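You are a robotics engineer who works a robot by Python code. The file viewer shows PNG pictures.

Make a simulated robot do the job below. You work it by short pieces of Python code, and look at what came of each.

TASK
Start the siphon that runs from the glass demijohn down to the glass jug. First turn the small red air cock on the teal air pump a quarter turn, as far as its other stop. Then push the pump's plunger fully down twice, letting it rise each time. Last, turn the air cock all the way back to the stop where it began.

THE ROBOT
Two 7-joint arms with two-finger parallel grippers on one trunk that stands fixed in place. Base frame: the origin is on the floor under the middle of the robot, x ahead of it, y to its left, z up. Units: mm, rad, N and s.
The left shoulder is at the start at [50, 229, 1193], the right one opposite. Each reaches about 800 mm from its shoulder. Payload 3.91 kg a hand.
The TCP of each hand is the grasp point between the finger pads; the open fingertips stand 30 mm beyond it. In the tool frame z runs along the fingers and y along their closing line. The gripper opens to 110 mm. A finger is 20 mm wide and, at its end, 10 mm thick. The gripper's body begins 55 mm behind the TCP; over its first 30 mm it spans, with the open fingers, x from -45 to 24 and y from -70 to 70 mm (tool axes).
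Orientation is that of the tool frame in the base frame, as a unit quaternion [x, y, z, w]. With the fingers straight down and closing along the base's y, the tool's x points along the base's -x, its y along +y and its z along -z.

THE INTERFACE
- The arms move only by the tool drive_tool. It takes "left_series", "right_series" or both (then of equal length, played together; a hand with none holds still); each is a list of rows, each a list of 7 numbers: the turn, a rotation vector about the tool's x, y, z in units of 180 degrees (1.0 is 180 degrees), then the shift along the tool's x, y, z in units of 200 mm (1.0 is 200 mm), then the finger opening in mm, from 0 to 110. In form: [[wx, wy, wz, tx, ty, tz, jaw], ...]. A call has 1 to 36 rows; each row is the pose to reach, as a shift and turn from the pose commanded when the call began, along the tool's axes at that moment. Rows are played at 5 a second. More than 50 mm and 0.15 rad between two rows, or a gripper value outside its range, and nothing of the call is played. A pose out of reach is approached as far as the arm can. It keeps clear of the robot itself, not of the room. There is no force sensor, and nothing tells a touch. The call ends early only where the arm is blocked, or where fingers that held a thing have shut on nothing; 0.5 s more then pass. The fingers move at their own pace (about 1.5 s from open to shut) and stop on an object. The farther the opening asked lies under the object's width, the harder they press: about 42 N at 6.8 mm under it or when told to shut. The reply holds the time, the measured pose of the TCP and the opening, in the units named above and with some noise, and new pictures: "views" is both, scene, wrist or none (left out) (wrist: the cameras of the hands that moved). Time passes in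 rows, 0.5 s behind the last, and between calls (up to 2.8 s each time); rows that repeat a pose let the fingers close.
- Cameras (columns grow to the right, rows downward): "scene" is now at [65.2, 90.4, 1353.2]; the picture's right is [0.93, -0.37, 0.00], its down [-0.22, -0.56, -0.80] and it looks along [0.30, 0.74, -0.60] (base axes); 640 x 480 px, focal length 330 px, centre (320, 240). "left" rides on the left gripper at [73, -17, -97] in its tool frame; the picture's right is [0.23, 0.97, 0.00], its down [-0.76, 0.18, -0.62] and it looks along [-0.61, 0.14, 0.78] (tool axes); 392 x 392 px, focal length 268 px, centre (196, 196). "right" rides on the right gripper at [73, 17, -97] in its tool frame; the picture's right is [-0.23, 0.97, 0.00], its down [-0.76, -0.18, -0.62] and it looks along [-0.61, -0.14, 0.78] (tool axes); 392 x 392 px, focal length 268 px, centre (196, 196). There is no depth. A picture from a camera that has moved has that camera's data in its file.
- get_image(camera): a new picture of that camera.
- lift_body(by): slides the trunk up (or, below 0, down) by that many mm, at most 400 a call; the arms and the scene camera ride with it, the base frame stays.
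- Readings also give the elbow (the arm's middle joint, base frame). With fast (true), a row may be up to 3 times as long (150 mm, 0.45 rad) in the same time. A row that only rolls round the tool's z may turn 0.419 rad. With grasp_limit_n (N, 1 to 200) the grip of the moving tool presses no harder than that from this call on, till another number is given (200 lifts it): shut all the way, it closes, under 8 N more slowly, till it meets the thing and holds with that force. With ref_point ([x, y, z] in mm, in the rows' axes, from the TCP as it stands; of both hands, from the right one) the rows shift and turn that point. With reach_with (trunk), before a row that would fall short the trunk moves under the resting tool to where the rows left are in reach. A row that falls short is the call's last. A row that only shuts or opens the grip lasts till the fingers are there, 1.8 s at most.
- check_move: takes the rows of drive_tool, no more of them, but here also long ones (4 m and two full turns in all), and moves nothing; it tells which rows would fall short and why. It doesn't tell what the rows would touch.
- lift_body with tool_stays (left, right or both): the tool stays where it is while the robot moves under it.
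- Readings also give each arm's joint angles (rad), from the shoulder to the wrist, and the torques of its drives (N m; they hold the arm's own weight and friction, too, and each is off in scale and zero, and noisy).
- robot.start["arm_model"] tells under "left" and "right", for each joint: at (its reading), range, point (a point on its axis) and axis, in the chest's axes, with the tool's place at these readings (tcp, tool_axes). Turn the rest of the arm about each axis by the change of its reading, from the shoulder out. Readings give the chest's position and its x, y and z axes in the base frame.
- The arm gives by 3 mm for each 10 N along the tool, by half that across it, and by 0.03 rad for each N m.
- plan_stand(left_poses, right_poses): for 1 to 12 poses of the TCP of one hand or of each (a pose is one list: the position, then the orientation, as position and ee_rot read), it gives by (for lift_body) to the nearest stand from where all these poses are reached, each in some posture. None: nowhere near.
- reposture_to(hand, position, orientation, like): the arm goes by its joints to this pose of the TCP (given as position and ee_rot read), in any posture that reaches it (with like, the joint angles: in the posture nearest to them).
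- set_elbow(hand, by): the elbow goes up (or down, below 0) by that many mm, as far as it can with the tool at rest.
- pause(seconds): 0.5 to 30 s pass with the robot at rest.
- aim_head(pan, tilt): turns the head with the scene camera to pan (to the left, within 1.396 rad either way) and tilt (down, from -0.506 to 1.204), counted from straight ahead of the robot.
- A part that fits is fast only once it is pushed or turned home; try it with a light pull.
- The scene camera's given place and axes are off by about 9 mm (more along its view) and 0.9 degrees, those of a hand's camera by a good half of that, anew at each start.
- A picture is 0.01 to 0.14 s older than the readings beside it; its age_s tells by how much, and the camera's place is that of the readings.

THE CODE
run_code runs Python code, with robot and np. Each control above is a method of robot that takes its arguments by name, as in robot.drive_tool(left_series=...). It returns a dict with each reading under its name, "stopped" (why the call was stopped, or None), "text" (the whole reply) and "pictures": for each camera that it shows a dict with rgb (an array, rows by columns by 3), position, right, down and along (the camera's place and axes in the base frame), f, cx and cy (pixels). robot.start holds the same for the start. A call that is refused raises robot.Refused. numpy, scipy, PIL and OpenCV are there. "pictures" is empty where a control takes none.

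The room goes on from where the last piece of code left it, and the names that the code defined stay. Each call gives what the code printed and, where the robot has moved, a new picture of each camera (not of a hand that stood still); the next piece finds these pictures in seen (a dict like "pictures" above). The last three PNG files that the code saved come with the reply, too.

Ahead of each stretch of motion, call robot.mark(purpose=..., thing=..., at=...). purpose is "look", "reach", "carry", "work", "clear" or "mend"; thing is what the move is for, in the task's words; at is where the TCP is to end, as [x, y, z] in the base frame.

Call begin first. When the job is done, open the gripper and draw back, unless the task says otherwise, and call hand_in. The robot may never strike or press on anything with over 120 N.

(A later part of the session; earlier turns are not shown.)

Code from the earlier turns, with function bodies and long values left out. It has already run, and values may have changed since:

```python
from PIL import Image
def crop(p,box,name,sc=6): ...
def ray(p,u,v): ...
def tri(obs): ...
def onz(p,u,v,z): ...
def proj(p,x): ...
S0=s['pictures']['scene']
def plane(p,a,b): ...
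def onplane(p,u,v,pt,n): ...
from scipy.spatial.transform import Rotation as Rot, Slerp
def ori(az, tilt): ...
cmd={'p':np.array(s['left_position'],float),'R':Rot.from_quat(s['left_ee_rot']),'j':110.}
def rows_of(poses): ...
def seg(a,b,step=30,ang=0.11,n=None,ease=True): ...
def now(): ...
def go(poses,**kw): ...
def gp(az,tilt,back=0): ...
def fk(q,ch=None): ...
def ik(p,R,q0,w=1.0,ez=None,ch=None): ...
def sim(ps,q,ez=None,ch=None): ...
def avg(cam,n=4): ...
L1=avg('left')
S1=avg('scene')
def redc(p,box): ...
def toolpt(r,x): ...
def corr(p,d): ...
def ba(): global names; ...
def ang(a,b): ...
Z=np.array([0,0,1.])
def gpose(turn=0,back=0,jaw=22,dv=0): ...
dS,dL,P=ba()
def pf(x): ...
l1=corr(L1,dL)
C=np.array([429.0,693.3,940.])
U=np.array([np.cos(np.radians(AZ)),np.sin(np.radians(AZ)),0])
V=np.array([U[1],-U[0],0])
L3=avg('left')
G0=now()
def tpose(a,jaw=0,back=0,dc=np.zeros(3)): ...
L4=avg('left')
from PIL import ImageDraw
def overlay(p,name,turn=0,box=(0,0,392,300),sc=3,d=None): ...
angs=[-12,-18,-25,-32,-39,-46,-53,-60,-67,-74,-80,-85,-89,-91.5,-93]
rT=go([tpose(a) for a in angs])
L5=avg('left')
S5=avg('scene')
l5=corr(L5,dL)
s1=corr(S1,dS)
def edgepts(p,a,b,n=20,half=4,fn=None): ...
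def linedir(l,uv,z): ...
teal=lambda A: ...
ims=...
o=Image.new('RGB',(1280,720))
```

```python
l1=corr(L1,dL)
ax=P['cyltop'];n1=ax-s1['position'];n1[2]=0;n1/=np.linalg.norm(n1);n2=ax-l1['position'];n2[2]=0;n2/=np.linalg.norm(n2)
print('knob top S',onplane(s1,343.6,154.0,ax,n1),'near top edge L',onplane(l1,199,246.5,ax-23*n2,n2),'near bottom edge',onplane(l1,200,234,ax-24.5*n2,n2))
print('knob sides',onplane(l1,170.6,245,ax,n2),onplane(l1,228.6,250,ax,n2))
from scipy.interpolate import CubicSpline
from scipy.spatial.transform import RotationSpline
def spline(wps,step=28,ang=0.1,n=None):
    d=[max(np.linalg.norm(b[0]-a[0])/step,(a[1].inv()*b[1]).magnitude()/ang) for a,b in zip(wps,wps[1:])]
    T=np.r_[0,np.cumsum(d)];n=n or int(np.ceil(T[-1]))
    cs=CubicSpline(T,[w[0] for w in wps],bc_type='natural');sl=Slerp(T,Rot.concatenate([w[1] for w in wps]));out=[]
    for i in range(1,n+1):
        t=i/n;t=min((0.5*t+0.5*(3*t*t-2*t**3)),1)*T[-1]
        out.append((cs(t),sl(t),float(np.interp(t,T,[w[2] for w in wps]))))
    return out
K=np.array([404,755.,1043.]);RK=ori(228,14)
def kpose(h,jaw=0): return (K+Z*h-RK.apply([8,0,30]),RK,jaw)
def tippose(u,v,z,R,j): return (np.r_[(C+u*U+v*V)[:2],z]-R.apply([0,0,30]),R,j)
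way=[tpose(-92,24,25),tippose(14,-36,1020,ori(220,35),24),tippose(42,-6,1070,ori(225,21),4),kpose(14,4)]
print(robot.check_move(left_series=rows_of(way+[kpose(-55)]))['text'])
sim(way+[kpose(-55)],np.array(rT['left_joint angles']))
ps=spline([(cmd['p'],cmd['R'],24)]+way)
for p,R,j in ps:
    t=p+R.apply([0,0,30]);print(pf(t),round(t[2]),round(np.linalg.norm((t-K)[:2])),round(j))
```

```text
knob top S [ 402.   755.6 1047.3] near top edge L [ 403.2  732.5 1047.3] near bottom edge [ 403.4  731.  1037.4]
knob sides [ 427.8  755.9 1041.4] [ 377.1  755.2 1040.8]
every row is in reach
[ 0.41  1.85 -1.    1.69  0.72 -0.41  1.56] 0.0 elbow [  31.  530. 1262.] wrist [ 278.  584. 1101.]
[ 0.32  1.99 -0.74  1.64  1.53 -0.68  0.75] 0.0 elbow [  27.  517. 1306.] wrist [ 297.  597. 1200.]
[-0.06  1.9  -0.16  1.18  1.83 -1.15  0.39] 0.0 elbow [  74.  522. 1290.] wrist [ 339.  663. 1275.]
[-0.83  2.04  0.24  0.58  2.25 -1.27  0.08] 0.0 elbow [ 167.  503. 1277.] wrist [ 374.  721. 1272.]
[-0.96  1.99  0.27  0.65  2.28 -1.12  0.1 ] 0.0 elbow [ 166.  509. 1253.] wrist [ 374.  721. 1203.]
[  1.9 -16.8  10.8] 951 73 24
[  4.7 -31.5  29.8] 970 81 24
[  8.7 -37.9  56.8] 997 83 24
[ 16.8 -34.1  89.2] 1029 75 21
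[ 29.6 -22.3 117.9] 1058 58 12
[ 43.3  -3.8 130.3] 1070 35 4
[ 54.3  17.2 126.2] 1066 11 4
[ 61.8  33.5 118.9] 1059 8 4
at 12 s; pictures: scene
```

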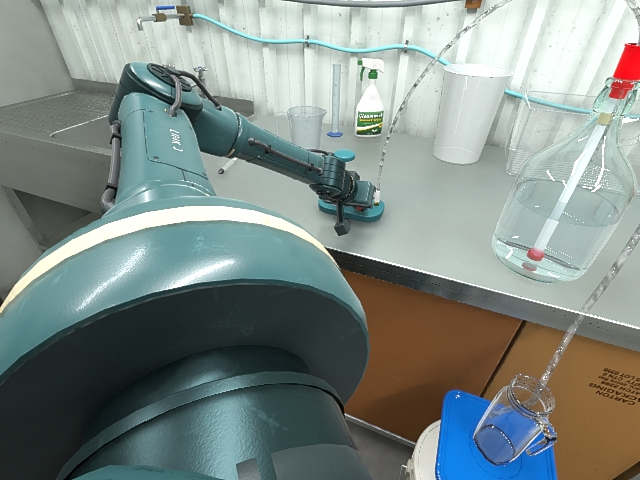

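```python
K=np.array([404,755.5,1048.]);RK=ori(228,16)
way=[tpose(-92,26,25),tippose(14,-38,1024,ori(220,35),24),tippose(42,-6,1075,ori(225,22),4),kpose(14,4)]
t=robot.check_move(left_series=rows_of(way+[kpose(-60)]+way[::-1]+[tpose(-90),tpose(-45),tpose(4),tpose(3,24,50)]))['text'];print(t)
robot.mark(purpose='clear',thing='red air cock',at=cmd['p'].tolist())
go([(cmd['p'],cmd['R'],26)])
robot.mark(purpose='reach',thing="pump's plunger",at=way[-1][0].tolist())
rK=go(spline([now()]+way,n=10))
L6=avg('left');S6=avg('scene')
overlay(L6,'a.png',-90)
crop(S6,(290,110,420,240),'b.png',8)
```

```text
every row is in reach
stopped None pos [407.6, 677.6, 958.3] err [-1.4 -1.  -0.3] rot err deg [ 0.01 -0.14  0.03] jaw 25.9
 q [0.374, 1.78, -0.955, 1.602, 0.75, -0.38, 1.489] tau [6.2, 11.13, 4.03, -1.55, -0.34, 0.35, 0.0] elbow [41.3, 534.8, 1242.0] chest [0.2, 0.6, 1192.5]
stopped None pos [406.1, 754.4, 1093.9] err [ 2.5 -0.7  0.9] rot err deg [-0.21  0.05 -0.11] jaw 2.6
 q [-0.716, 2.016, 0.194, 0.672, 2.183, -1.234, 0.126] tau [10.86, 9.13, 2.17, -3.02, -0.11, 0.42, -0.01] elbow [150.8, 507.6, 1283.5] chest [0.7, 0.4, 1193.6]
at 15 s; pictures: scene, left, a.png, b.png
```

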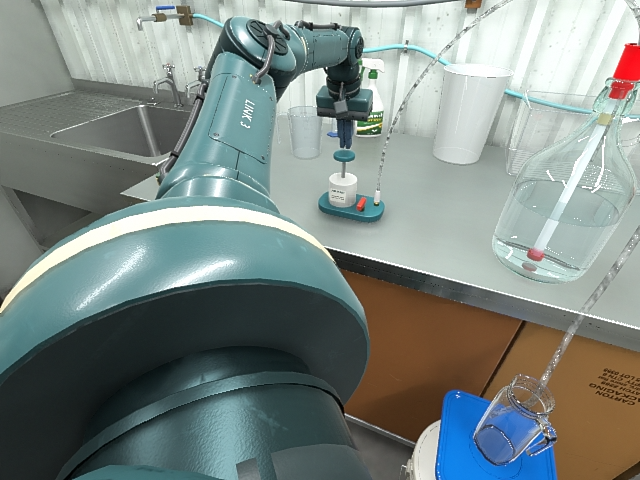

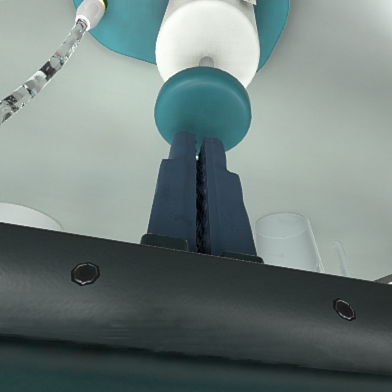

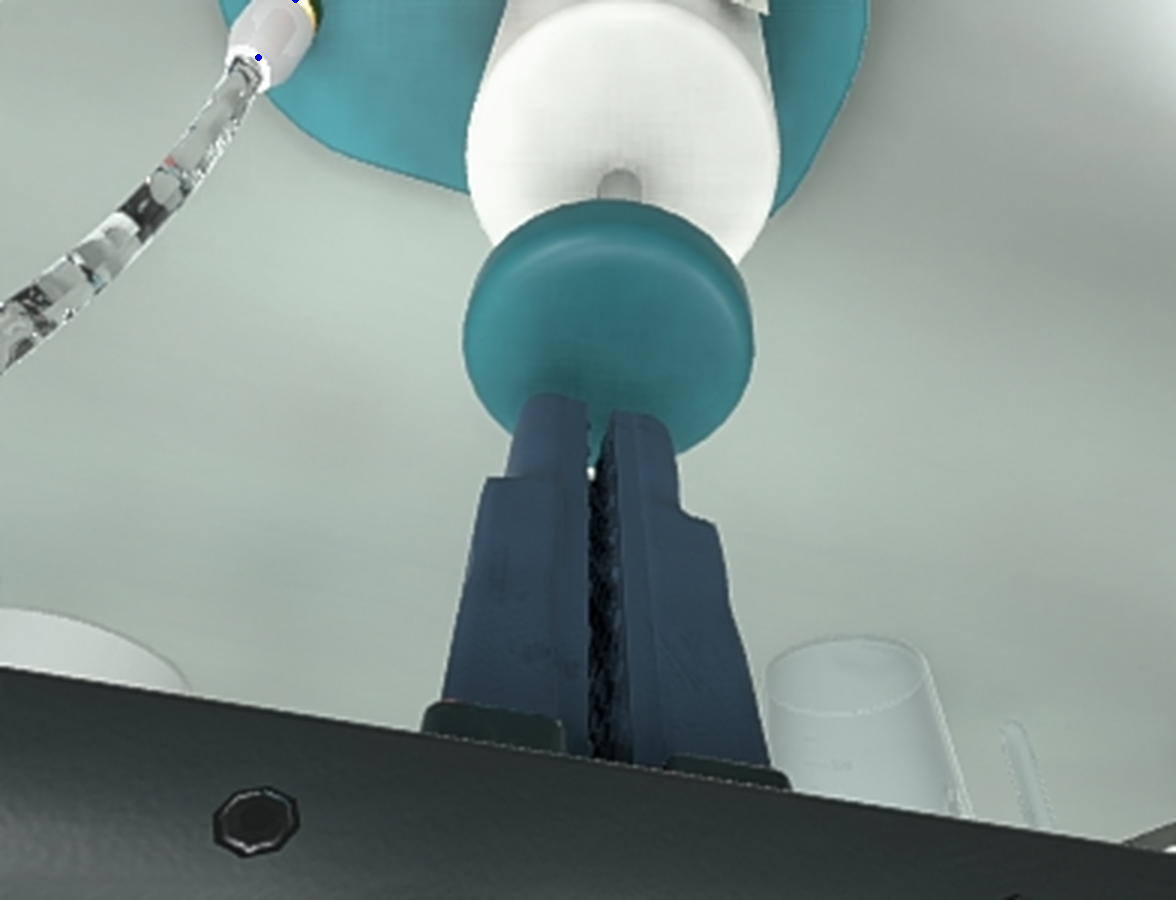

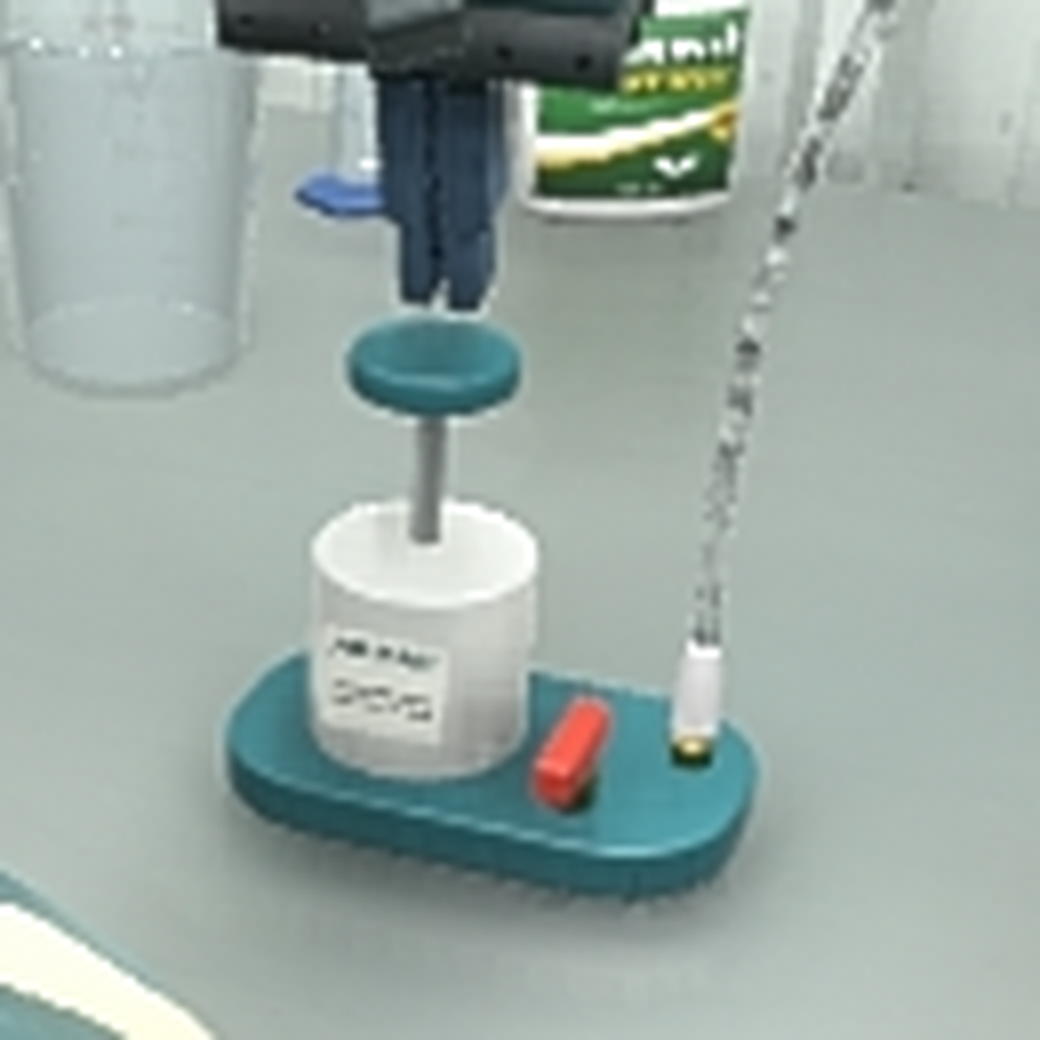

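```python
l6=corr(L6,dL);s6=corr(S6,dS)
print('knob mid',tri([(l6,202.8,112.2),(s6,344.4,155.8)]))
print('cyl top',tri([(l6,207.5,56),(s6,343.1,179.2)]))
a=onz(s6,290+552/8,110+768/8,946.5);b=onz(s6,290+595/8,110+703/8,946.5);print(ang(a,b),(a+b)/2)
print('edge now',toolpt(rK,[8,0,30]))
crop(S6,(440,200,640,480),'a.png',4)
```

```text
knob mid (array([ 404.2,  753.7, 1043.1]), [0.6, 0.6])
cyl top (array([404.2, 754.5, 981.6]), [0.6, 0.6])
(np.float64(44.1), np.float64(41.9)) [425.55 691.7  946.5 ]
edge now [ 406.45880864  754.71568837 1062.855329  ]
at 15 s; pictures: a.png
```

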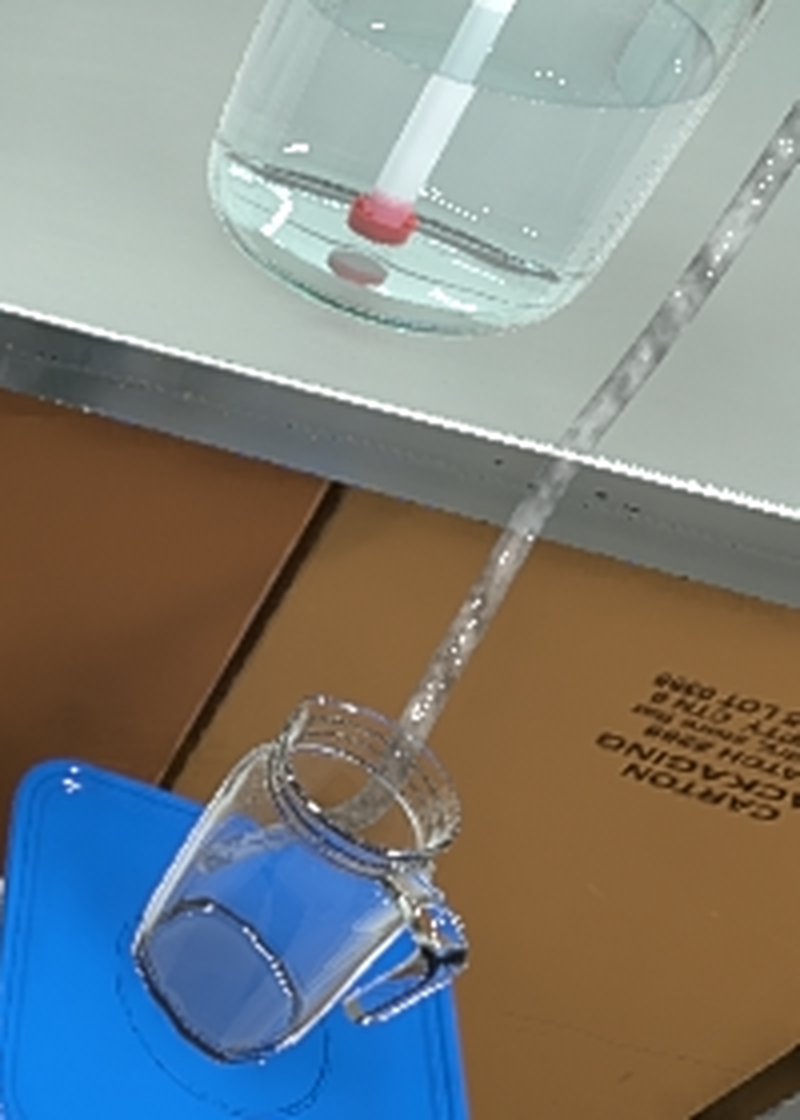

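```python
K=np.array([403,754.5,1048.])
robot.mark(purpose='work',thing="pump's plunger",at=kpose(-58)[0].tolist())
r=go([kpose(h,4) for h in (6,-6,-20,-34,-45,-53,-58)],views='both')
print('edge',toolpt(r,[8,0,30]))
crop(r['pictures']['scene'],(290,130,420,240),'a.png',8)
crop(r['pictures']['scene'],(440,200,640,480),'b.png',4)
```

```text
stopped None pos [402.7, 753.7, 1039.7] err [ 0.1 -0.4 18.7] rot err deg [ 1.01 -0.41 -0.11] jaw 2.6
 q [-0.798, 1.957, 0.213, 0.752, 2.164, -1.087, 0.166] tau [-1.25, 1.78, 0.17, 3.09, 1.06, -1.13, -0.01] elbow [152.4, 515.0, 1263.1] chest [-1.8, -3.5, 1193.7]
edge [ 403.31299155  754.67622462 1008.67305644]
at 16 s; pictures: scene, right, left, a.png, b.png
```

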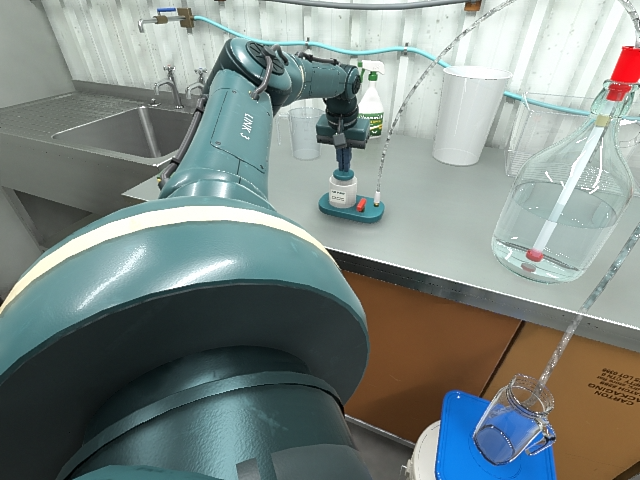

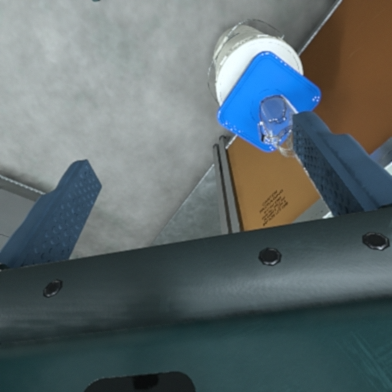

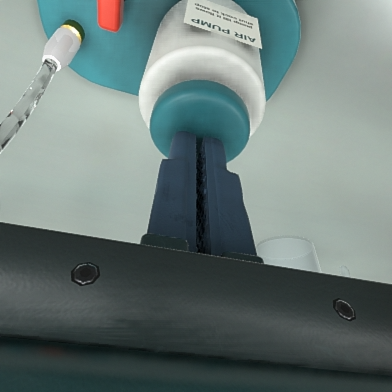

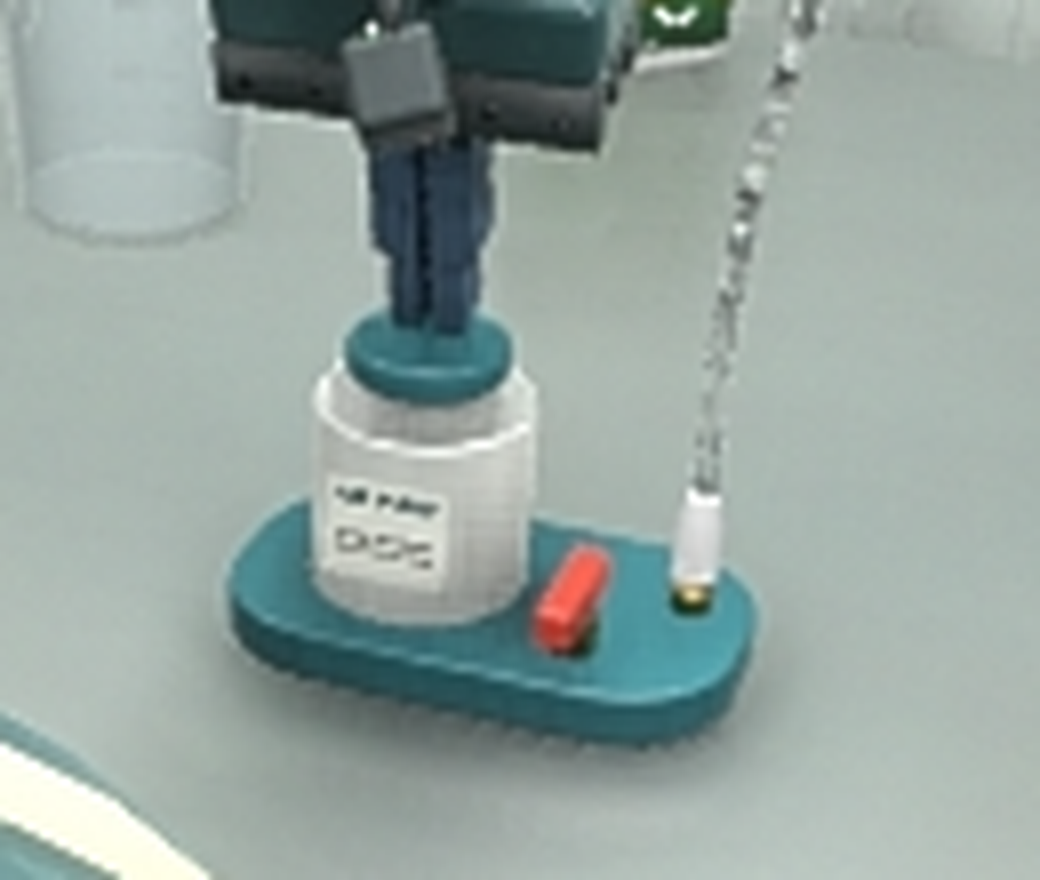

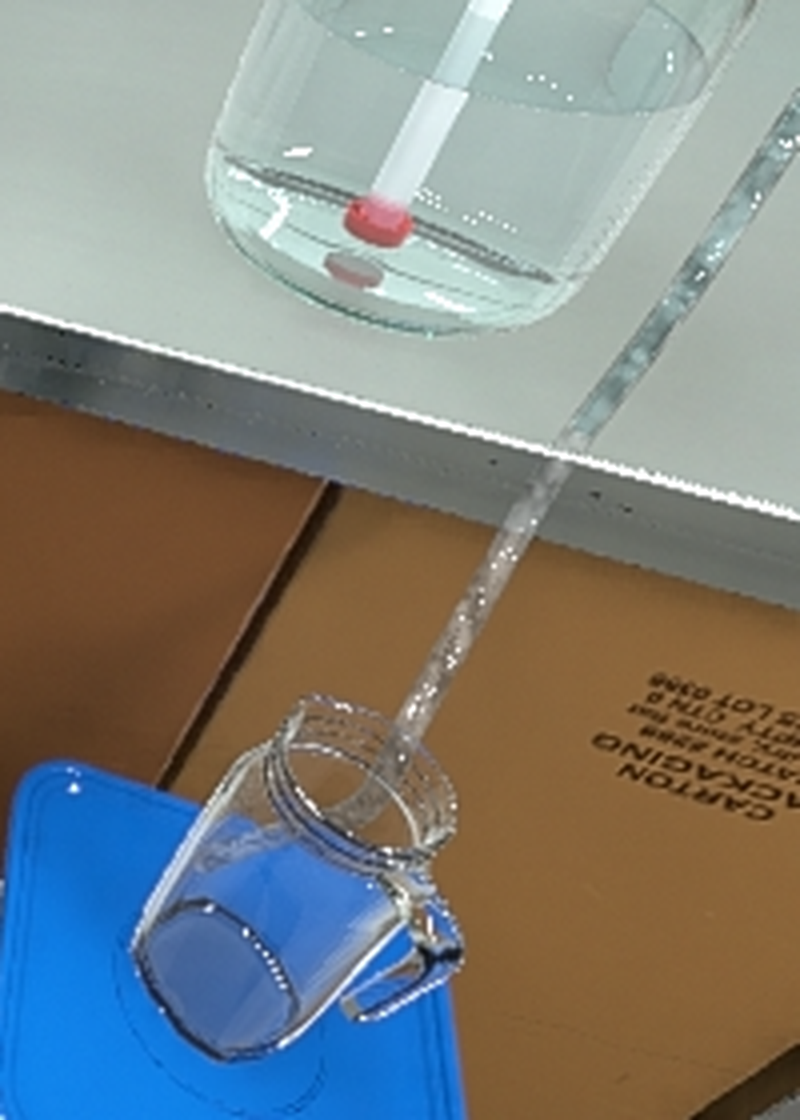

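```python
z0=toolpt(r,[8,0,30])[2]
r=go([kpose(-62,4)]);z1=toolpt(r,[8,0,30])[2];print('moved further',z0-z1)
if z0-z1<1.6:
    robot.mark(purpose='work',thing="pump's plunger",at=kpose(10)[0].tolist())
    rU=go([kpose(h,4) for h in (-48,-32,-16,-2,7,10)],views='both')
    crop(rU['pictures']['scene'],(290,120,420,240),'a.png',8)
    crop(rU['pictures']['scene'],(440,200,640,480),'b.png',4)
```

```text
stopped None pos [402.6, 753.6, 1039.6] err [-0.  -0.5 22.6] rot err deg [ 1.1  -0.37  0.01] jaw 2.6
 q [-0.803, 1.957, 0.215, 0.75, 2.164, -1.086, 0.166] tau [-4.83, -0.08, -0.18, 5.2, 1.29, -0.92, 0.05] elbow [149.2, 516.5, 1264.3] chest [-2.9, -3.9, 1192.8]
moved further 0.09886593139469824
stopped None pos [402.5, 752.8, 1088.4] err [-0.1 -1.3 -0.6] rot err deg [-0.02  0.14  0.02] jaw 2.6
 q [-0.679, 2.002, 0.166, 0.714, 2.166, -1.213, 0.147] tau [9.95, 10.34, 2.54, -3.31, -0.02, 0.23, -0.03] elbow [149.2, 508.0, 1282.2] chest [1.0, 0.4, 1194.0]
at 18 s; pictures: scene, right, left, a.png, b.png
```

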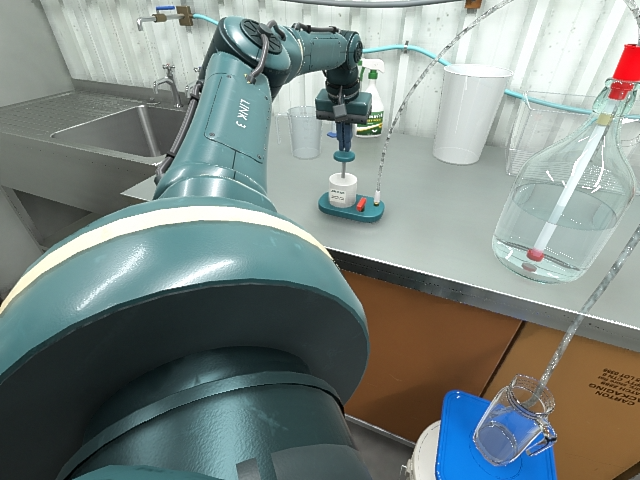

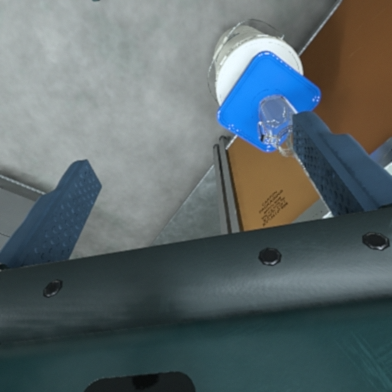

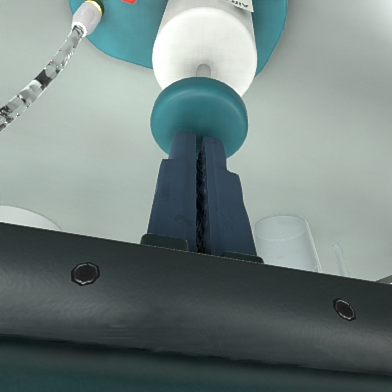

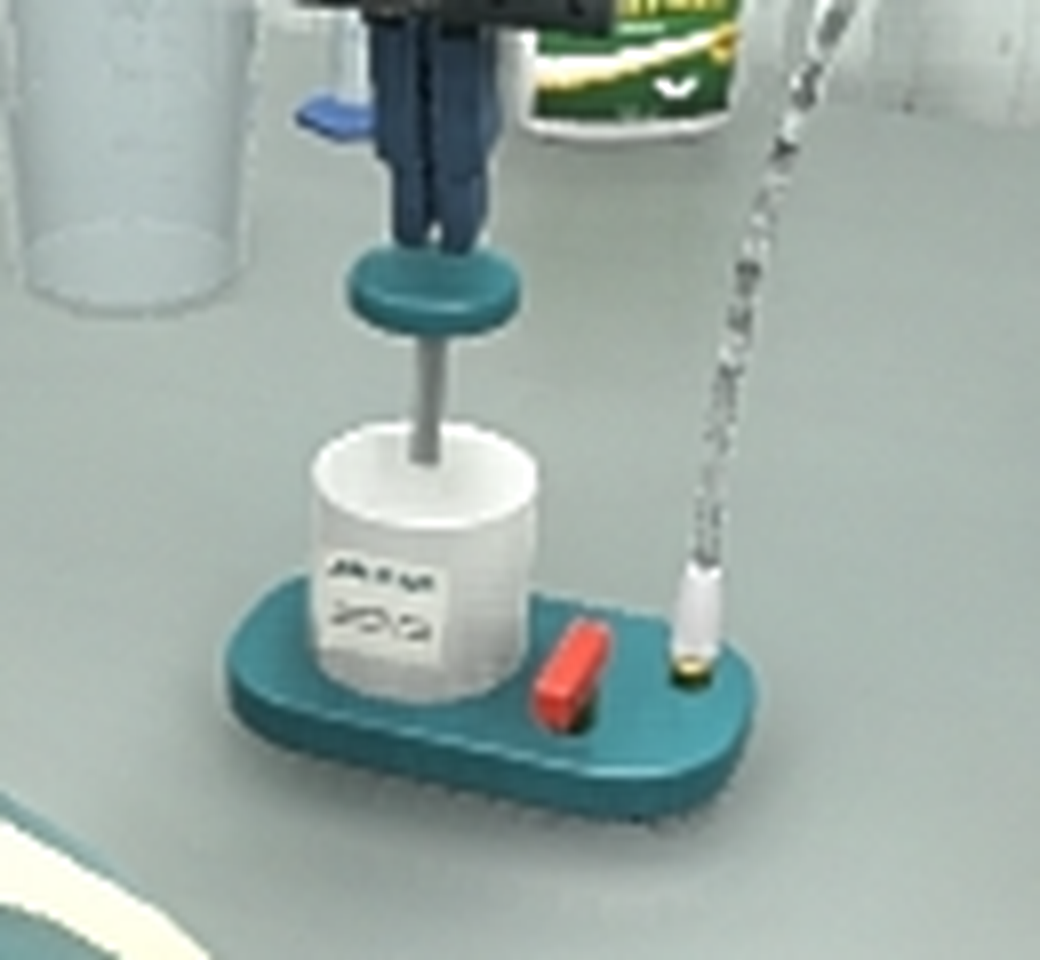

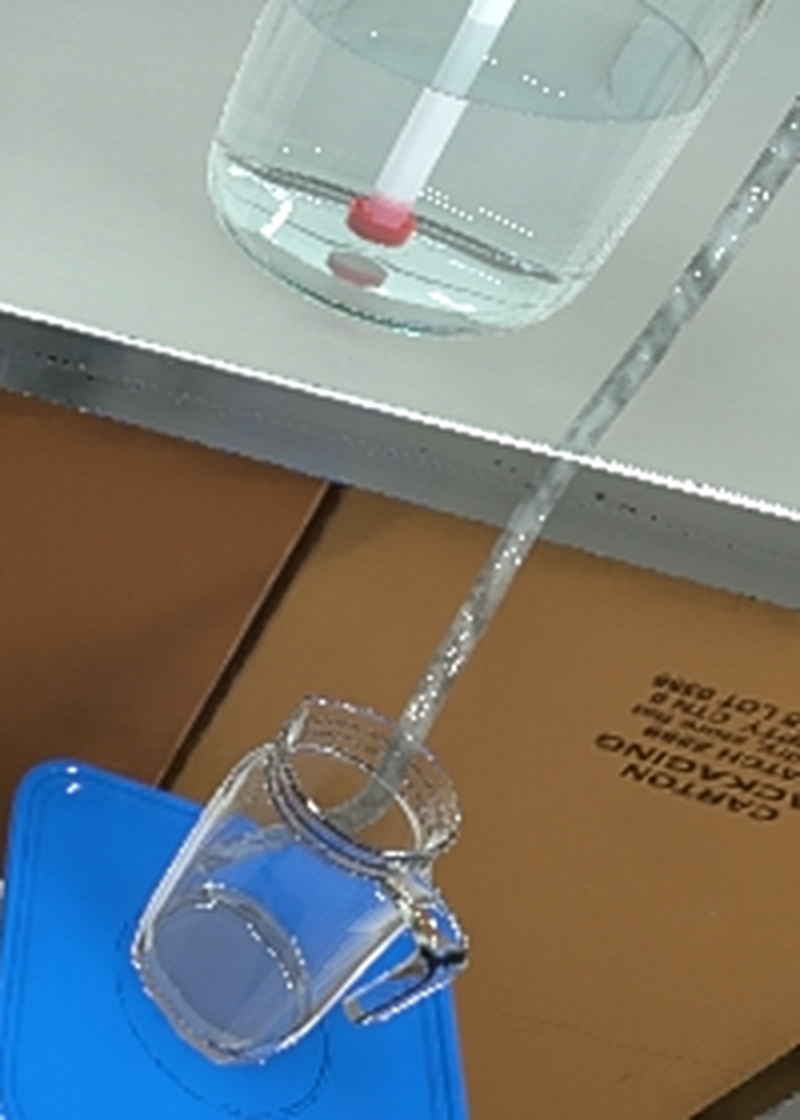

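```python
robot.mark(purpose='work',thing="pump's plunger",at=kpose(-40)[0].tolist())
r=go([kpose(h,4) for h in (3,-9,-23,-37,-48,-56)]);z2=toolpt(r,[8,0,30])[2];print('bottom',z2,'first',z1)
if z2-z1>1.2:
    r=go([kpose(-61,4)]);print('bottom',toolpt(r,[8,0,30])[2])
robot.mark(purpose='work',thing="pump's plunger",at=kpose(14)[0].tolist())
rU=go([kpose(h,4) for h in (-44,-28,-12,3,14)],views='scene')
crop(rU['pictures']['scene'],(290,120,420,240),'b.png',6)
way=[tippose(42,-6,1075,ori(225,22),18),tippose(14,-38,1024,ori(220,35),26),tpose(-90,26,28),tpose(-90,26,0)]
t=robot.check_move(left_series=rows_of(way+[tpose(-45),tpose(4),tpose(3,24,50)]))['text'];print(t)
if 'every row' in t:
    robot.mark(purpose='reach',thing='red air cock',at=way[-1][0].tolist())
    ps=spline([now()]+way[:3],n=8)+[tpose(-90,26,b) for b in (15,5,0)]
    rG=go(ps+[tpose(-90,0)],grasp_limit_n=18,views='both')
    overlay(rG['pictures']['left'],'a.png',-90)
    print(robot.check_move(left_series=rows_of([tpose(-45),tpose(4),tpose(3,24,50)]))['text'])
```

```text
stopped None pos [402.3, 752.4, 1037.9] err [-0.3 -1.7 14.9] rot err deg [ 0.95 -0.07  0.14] jaw 2.6
 q [-0.787, 1.958, 0.197, 0.761, 2.164, -1.089, 0.173] tau [0.43, 3.28, 0.84, 3.48, 1.29, -0.24, 0.04] elbow [150.3, 514.4, 1263.8] chest [-3.2, -2.8, 1194.7]
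bottom 1006.868873453614 first 1008.5741905058787
stopped None pos [401.1, 752.9, 1092.4] err [-1.5 -1.2 -0.6] rot err deg [-0.06  0.24  0.03] jaw 2.6
 q [-0.675, 1.997, 0.195, 0.712, 2.135, -1.23, 0.152] tau [10.59, 10.07, 2.51, -2.75, -0.06, 0.4, -0.02] elbow [147.0, 511.3, 1284.0] chest [-0.6, -0.2, 1193.8]
every row is in reach
stopped None pos [409.1, 678.4, 958.8] err [-0.7  0.8  0.2] rot err deg [0.28 0.03 0.32] jaw 13.2
 q [0.365, 1.766, -0.93, 1.614, 0.709, -0.456, 1.553] tau [7.16, 9.68, 4.78, -0.74, -0.18, 0.78, 0.0] elbow [43.5, 537.3, 1242.1] chest [-0.7, -0.1, 1193.8]
every row is in reach
at 25 s; pictures: scene, left, b.png, a.png
```

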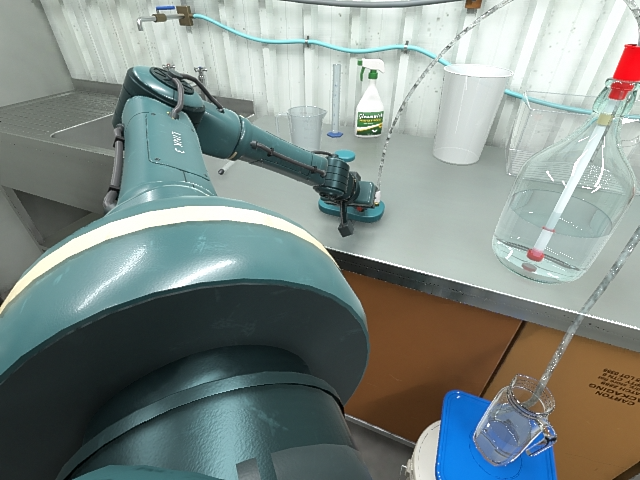

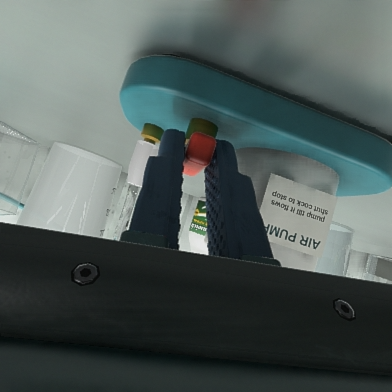

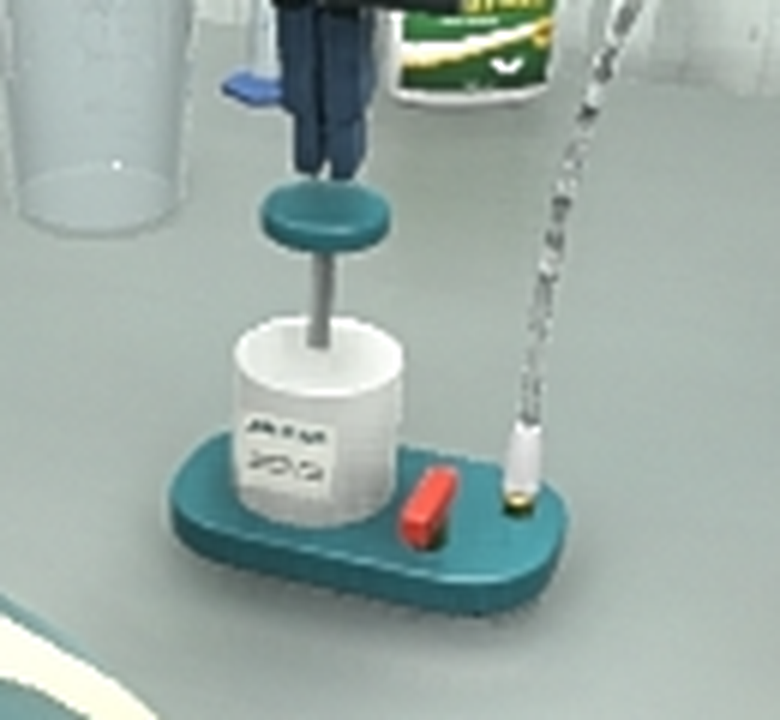

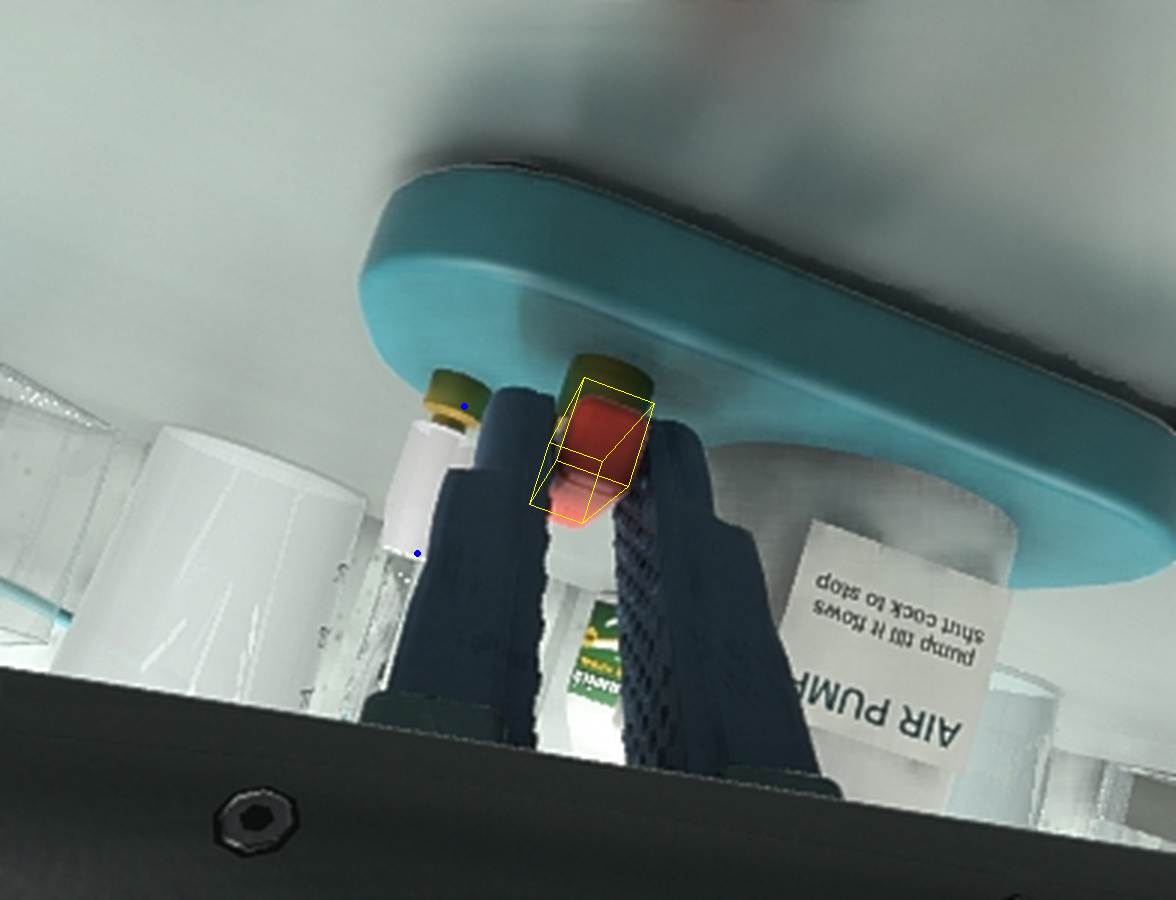

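```python
robot.mark(purpose='work',thing='red air cock',at=tpose(3.5)[0].tolist())
angs=[-87,-81,-74,-66.5,-59,-51.5,-44,-36.5,-29,-22,-15,-9,-4,-0.5,2,3.5]
rT=go([tpose(a) for a in angs],views='both')
L7=rT['pictures']['left']
overlay(L7,'a.png',0)
ims=[Image.fromarray(np.asarray(p['rgb']).astype(np.uint8)).crop((165,110,235,190)).resize((560,640),Image.LANCZOS) for p in (L3,L7)]
o=Image.new('RGB',(1120,640));o.paste(ims[0],(0,0));o.paste(ims[1],(560,0));o.save('b.png')
crop(rT['pictures']['scene'],(440,170,640,480),'c.png',4)
```

```text
stopped None pos [445.6, 675.2, 959.7] err [-0.3  0.1  1.1] rot err deg [-0.01  0.66 -0.26] jaw 13.2
 q [1.182, 0.735, -0.764, 0.394, 0.15, -1.735, 1.99] tau [16.02, 3.67, 1.33, 2.54, -0.31, -0.09, 0.3] elbow [277.5, 430.1, 1112.9] chest [-0.6, -0.6, 1193.8]
at 29 s; pictures: scene, left, a.png, b.png, c.png
```

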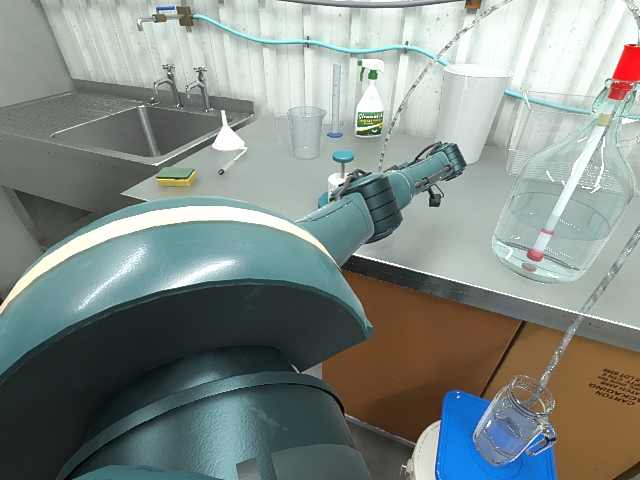

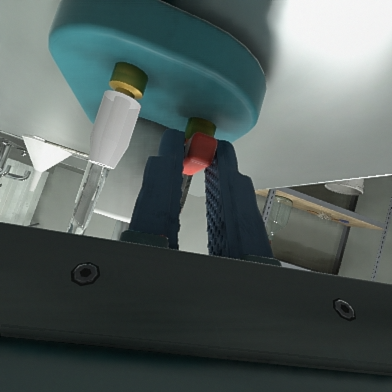

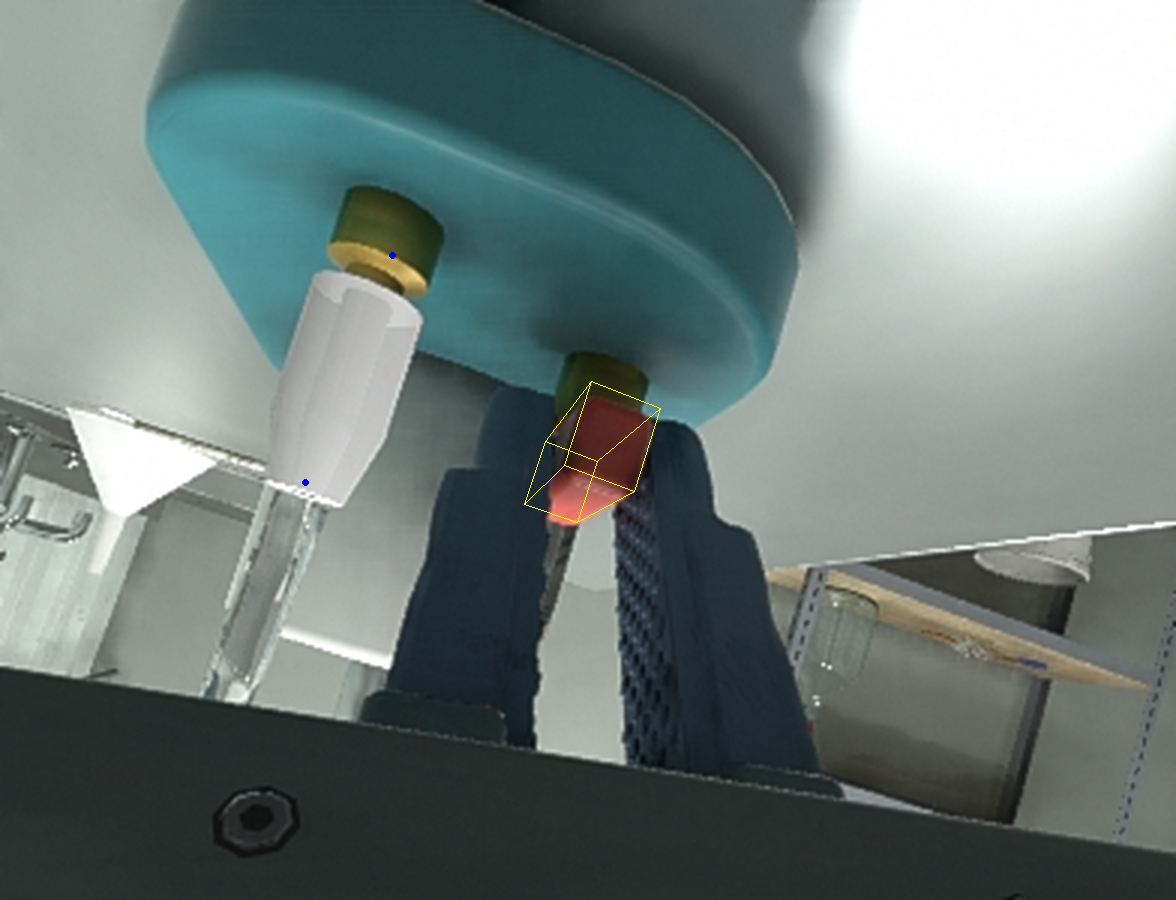

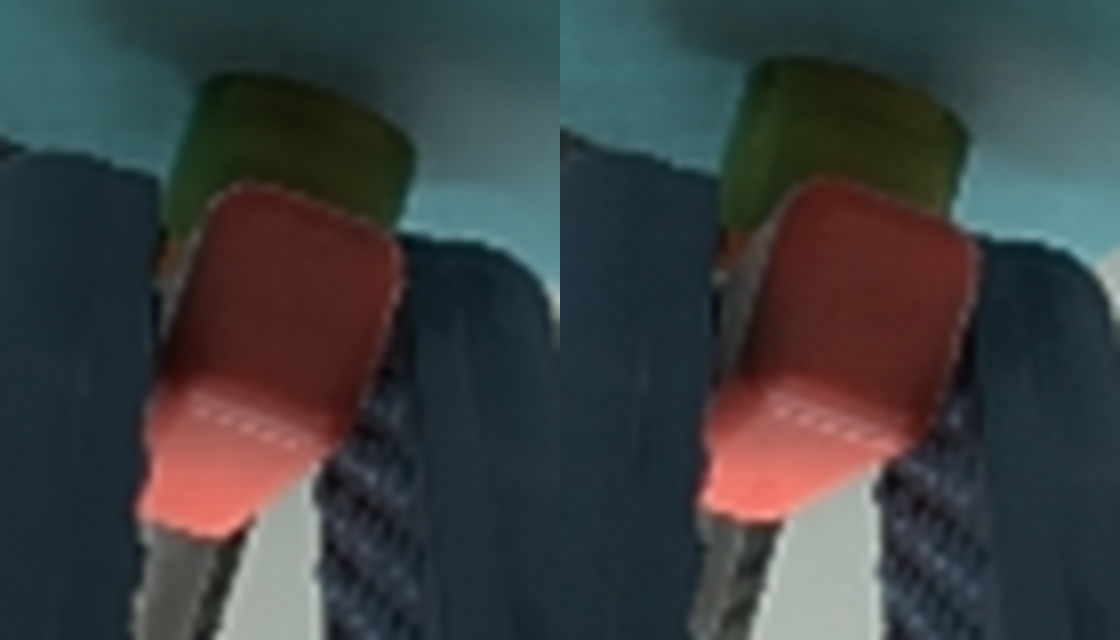

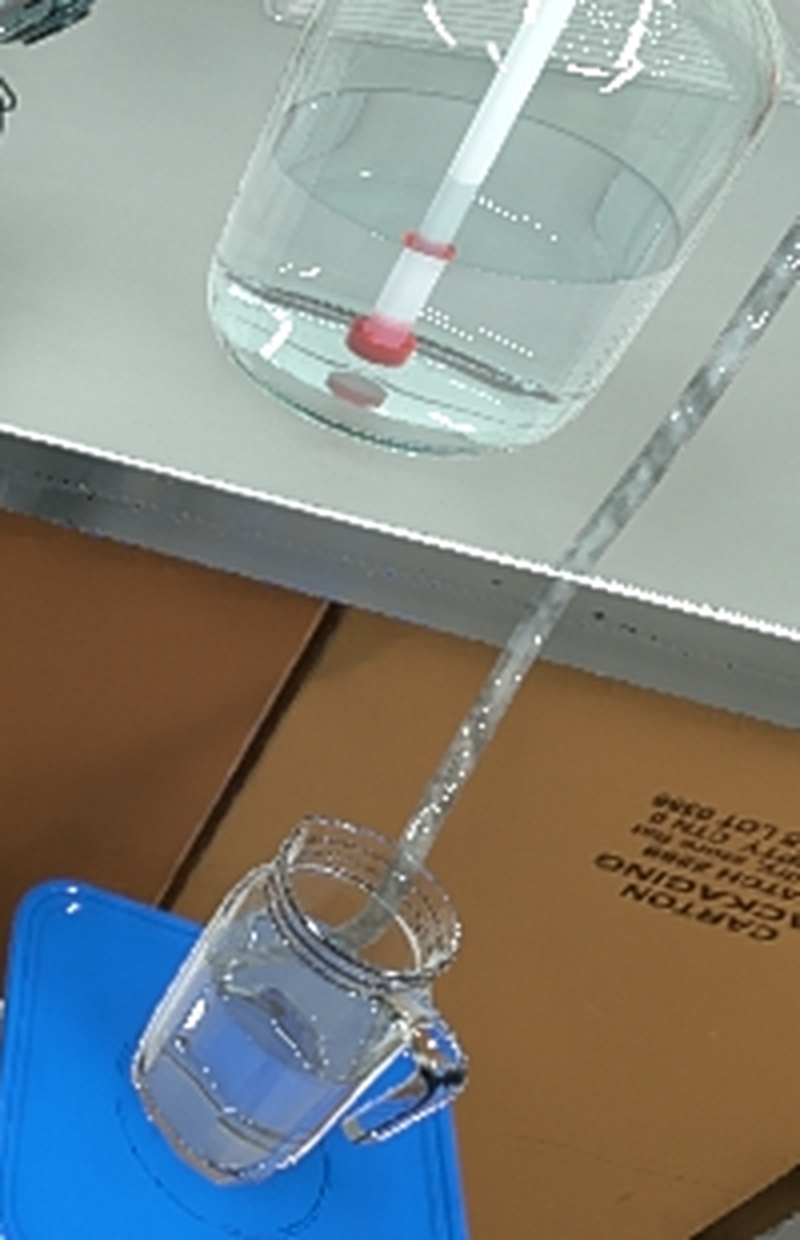

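```python
END=(np.array([405,605,1075.]),ori(259,25),110)
mid=(np.array([452,622,1030.]),ori(290,38),30)
way=[tpose(2.5,24,40),mid,END]
t=robot.check_move(left_series=rows_of(way))['text'];print(t)
robot.mark(purpose='clear',thing='red air cock',at=END[0].tolist())
if 'every row' in t:
    ps=[tpose(3.5,24)]+spline([tpose(3.5,24)]+way,n=14)
    rE=go(ps,views='both')
    L8=avg('left');S8=avg('scene')
    crop(L8,(100,30,280,270),'a.png',5)
    ims=[Image.fromarray(p['rgb'].astype(np.uint8)).crop((310,140,390,230)).resize((640,720),Image.LANCZOS) for p in (S0,S8)]
    o=Image.new('RGB',(1280,720));o.paste(ims[0],(0,0));o.paste(ims[1],(640,0));o.save('b.png')
    crop(S8,(440,170,640,480),'c.png',4)
```

```text
every row is in reach
stopped None pos [405.7, 605.7, 1074.8] err [ 0.7  0.7 -0.2] rot err deg [ 0.02 -0.1  -0.16] jaw 110.2
 q [0.724, 1.414, -0.438, 1.593, 1.009, -1.792, 1.353] tau [9.01, 7.81, 4.42, 0.71, -0.3, 0.2, -0.06] elbow [103.7, 532.0, 1164.7] chest [-0.1, -1.2, 1192.3]
at 32 s; pictures: scene, left, a.png, b.png, c.png
```

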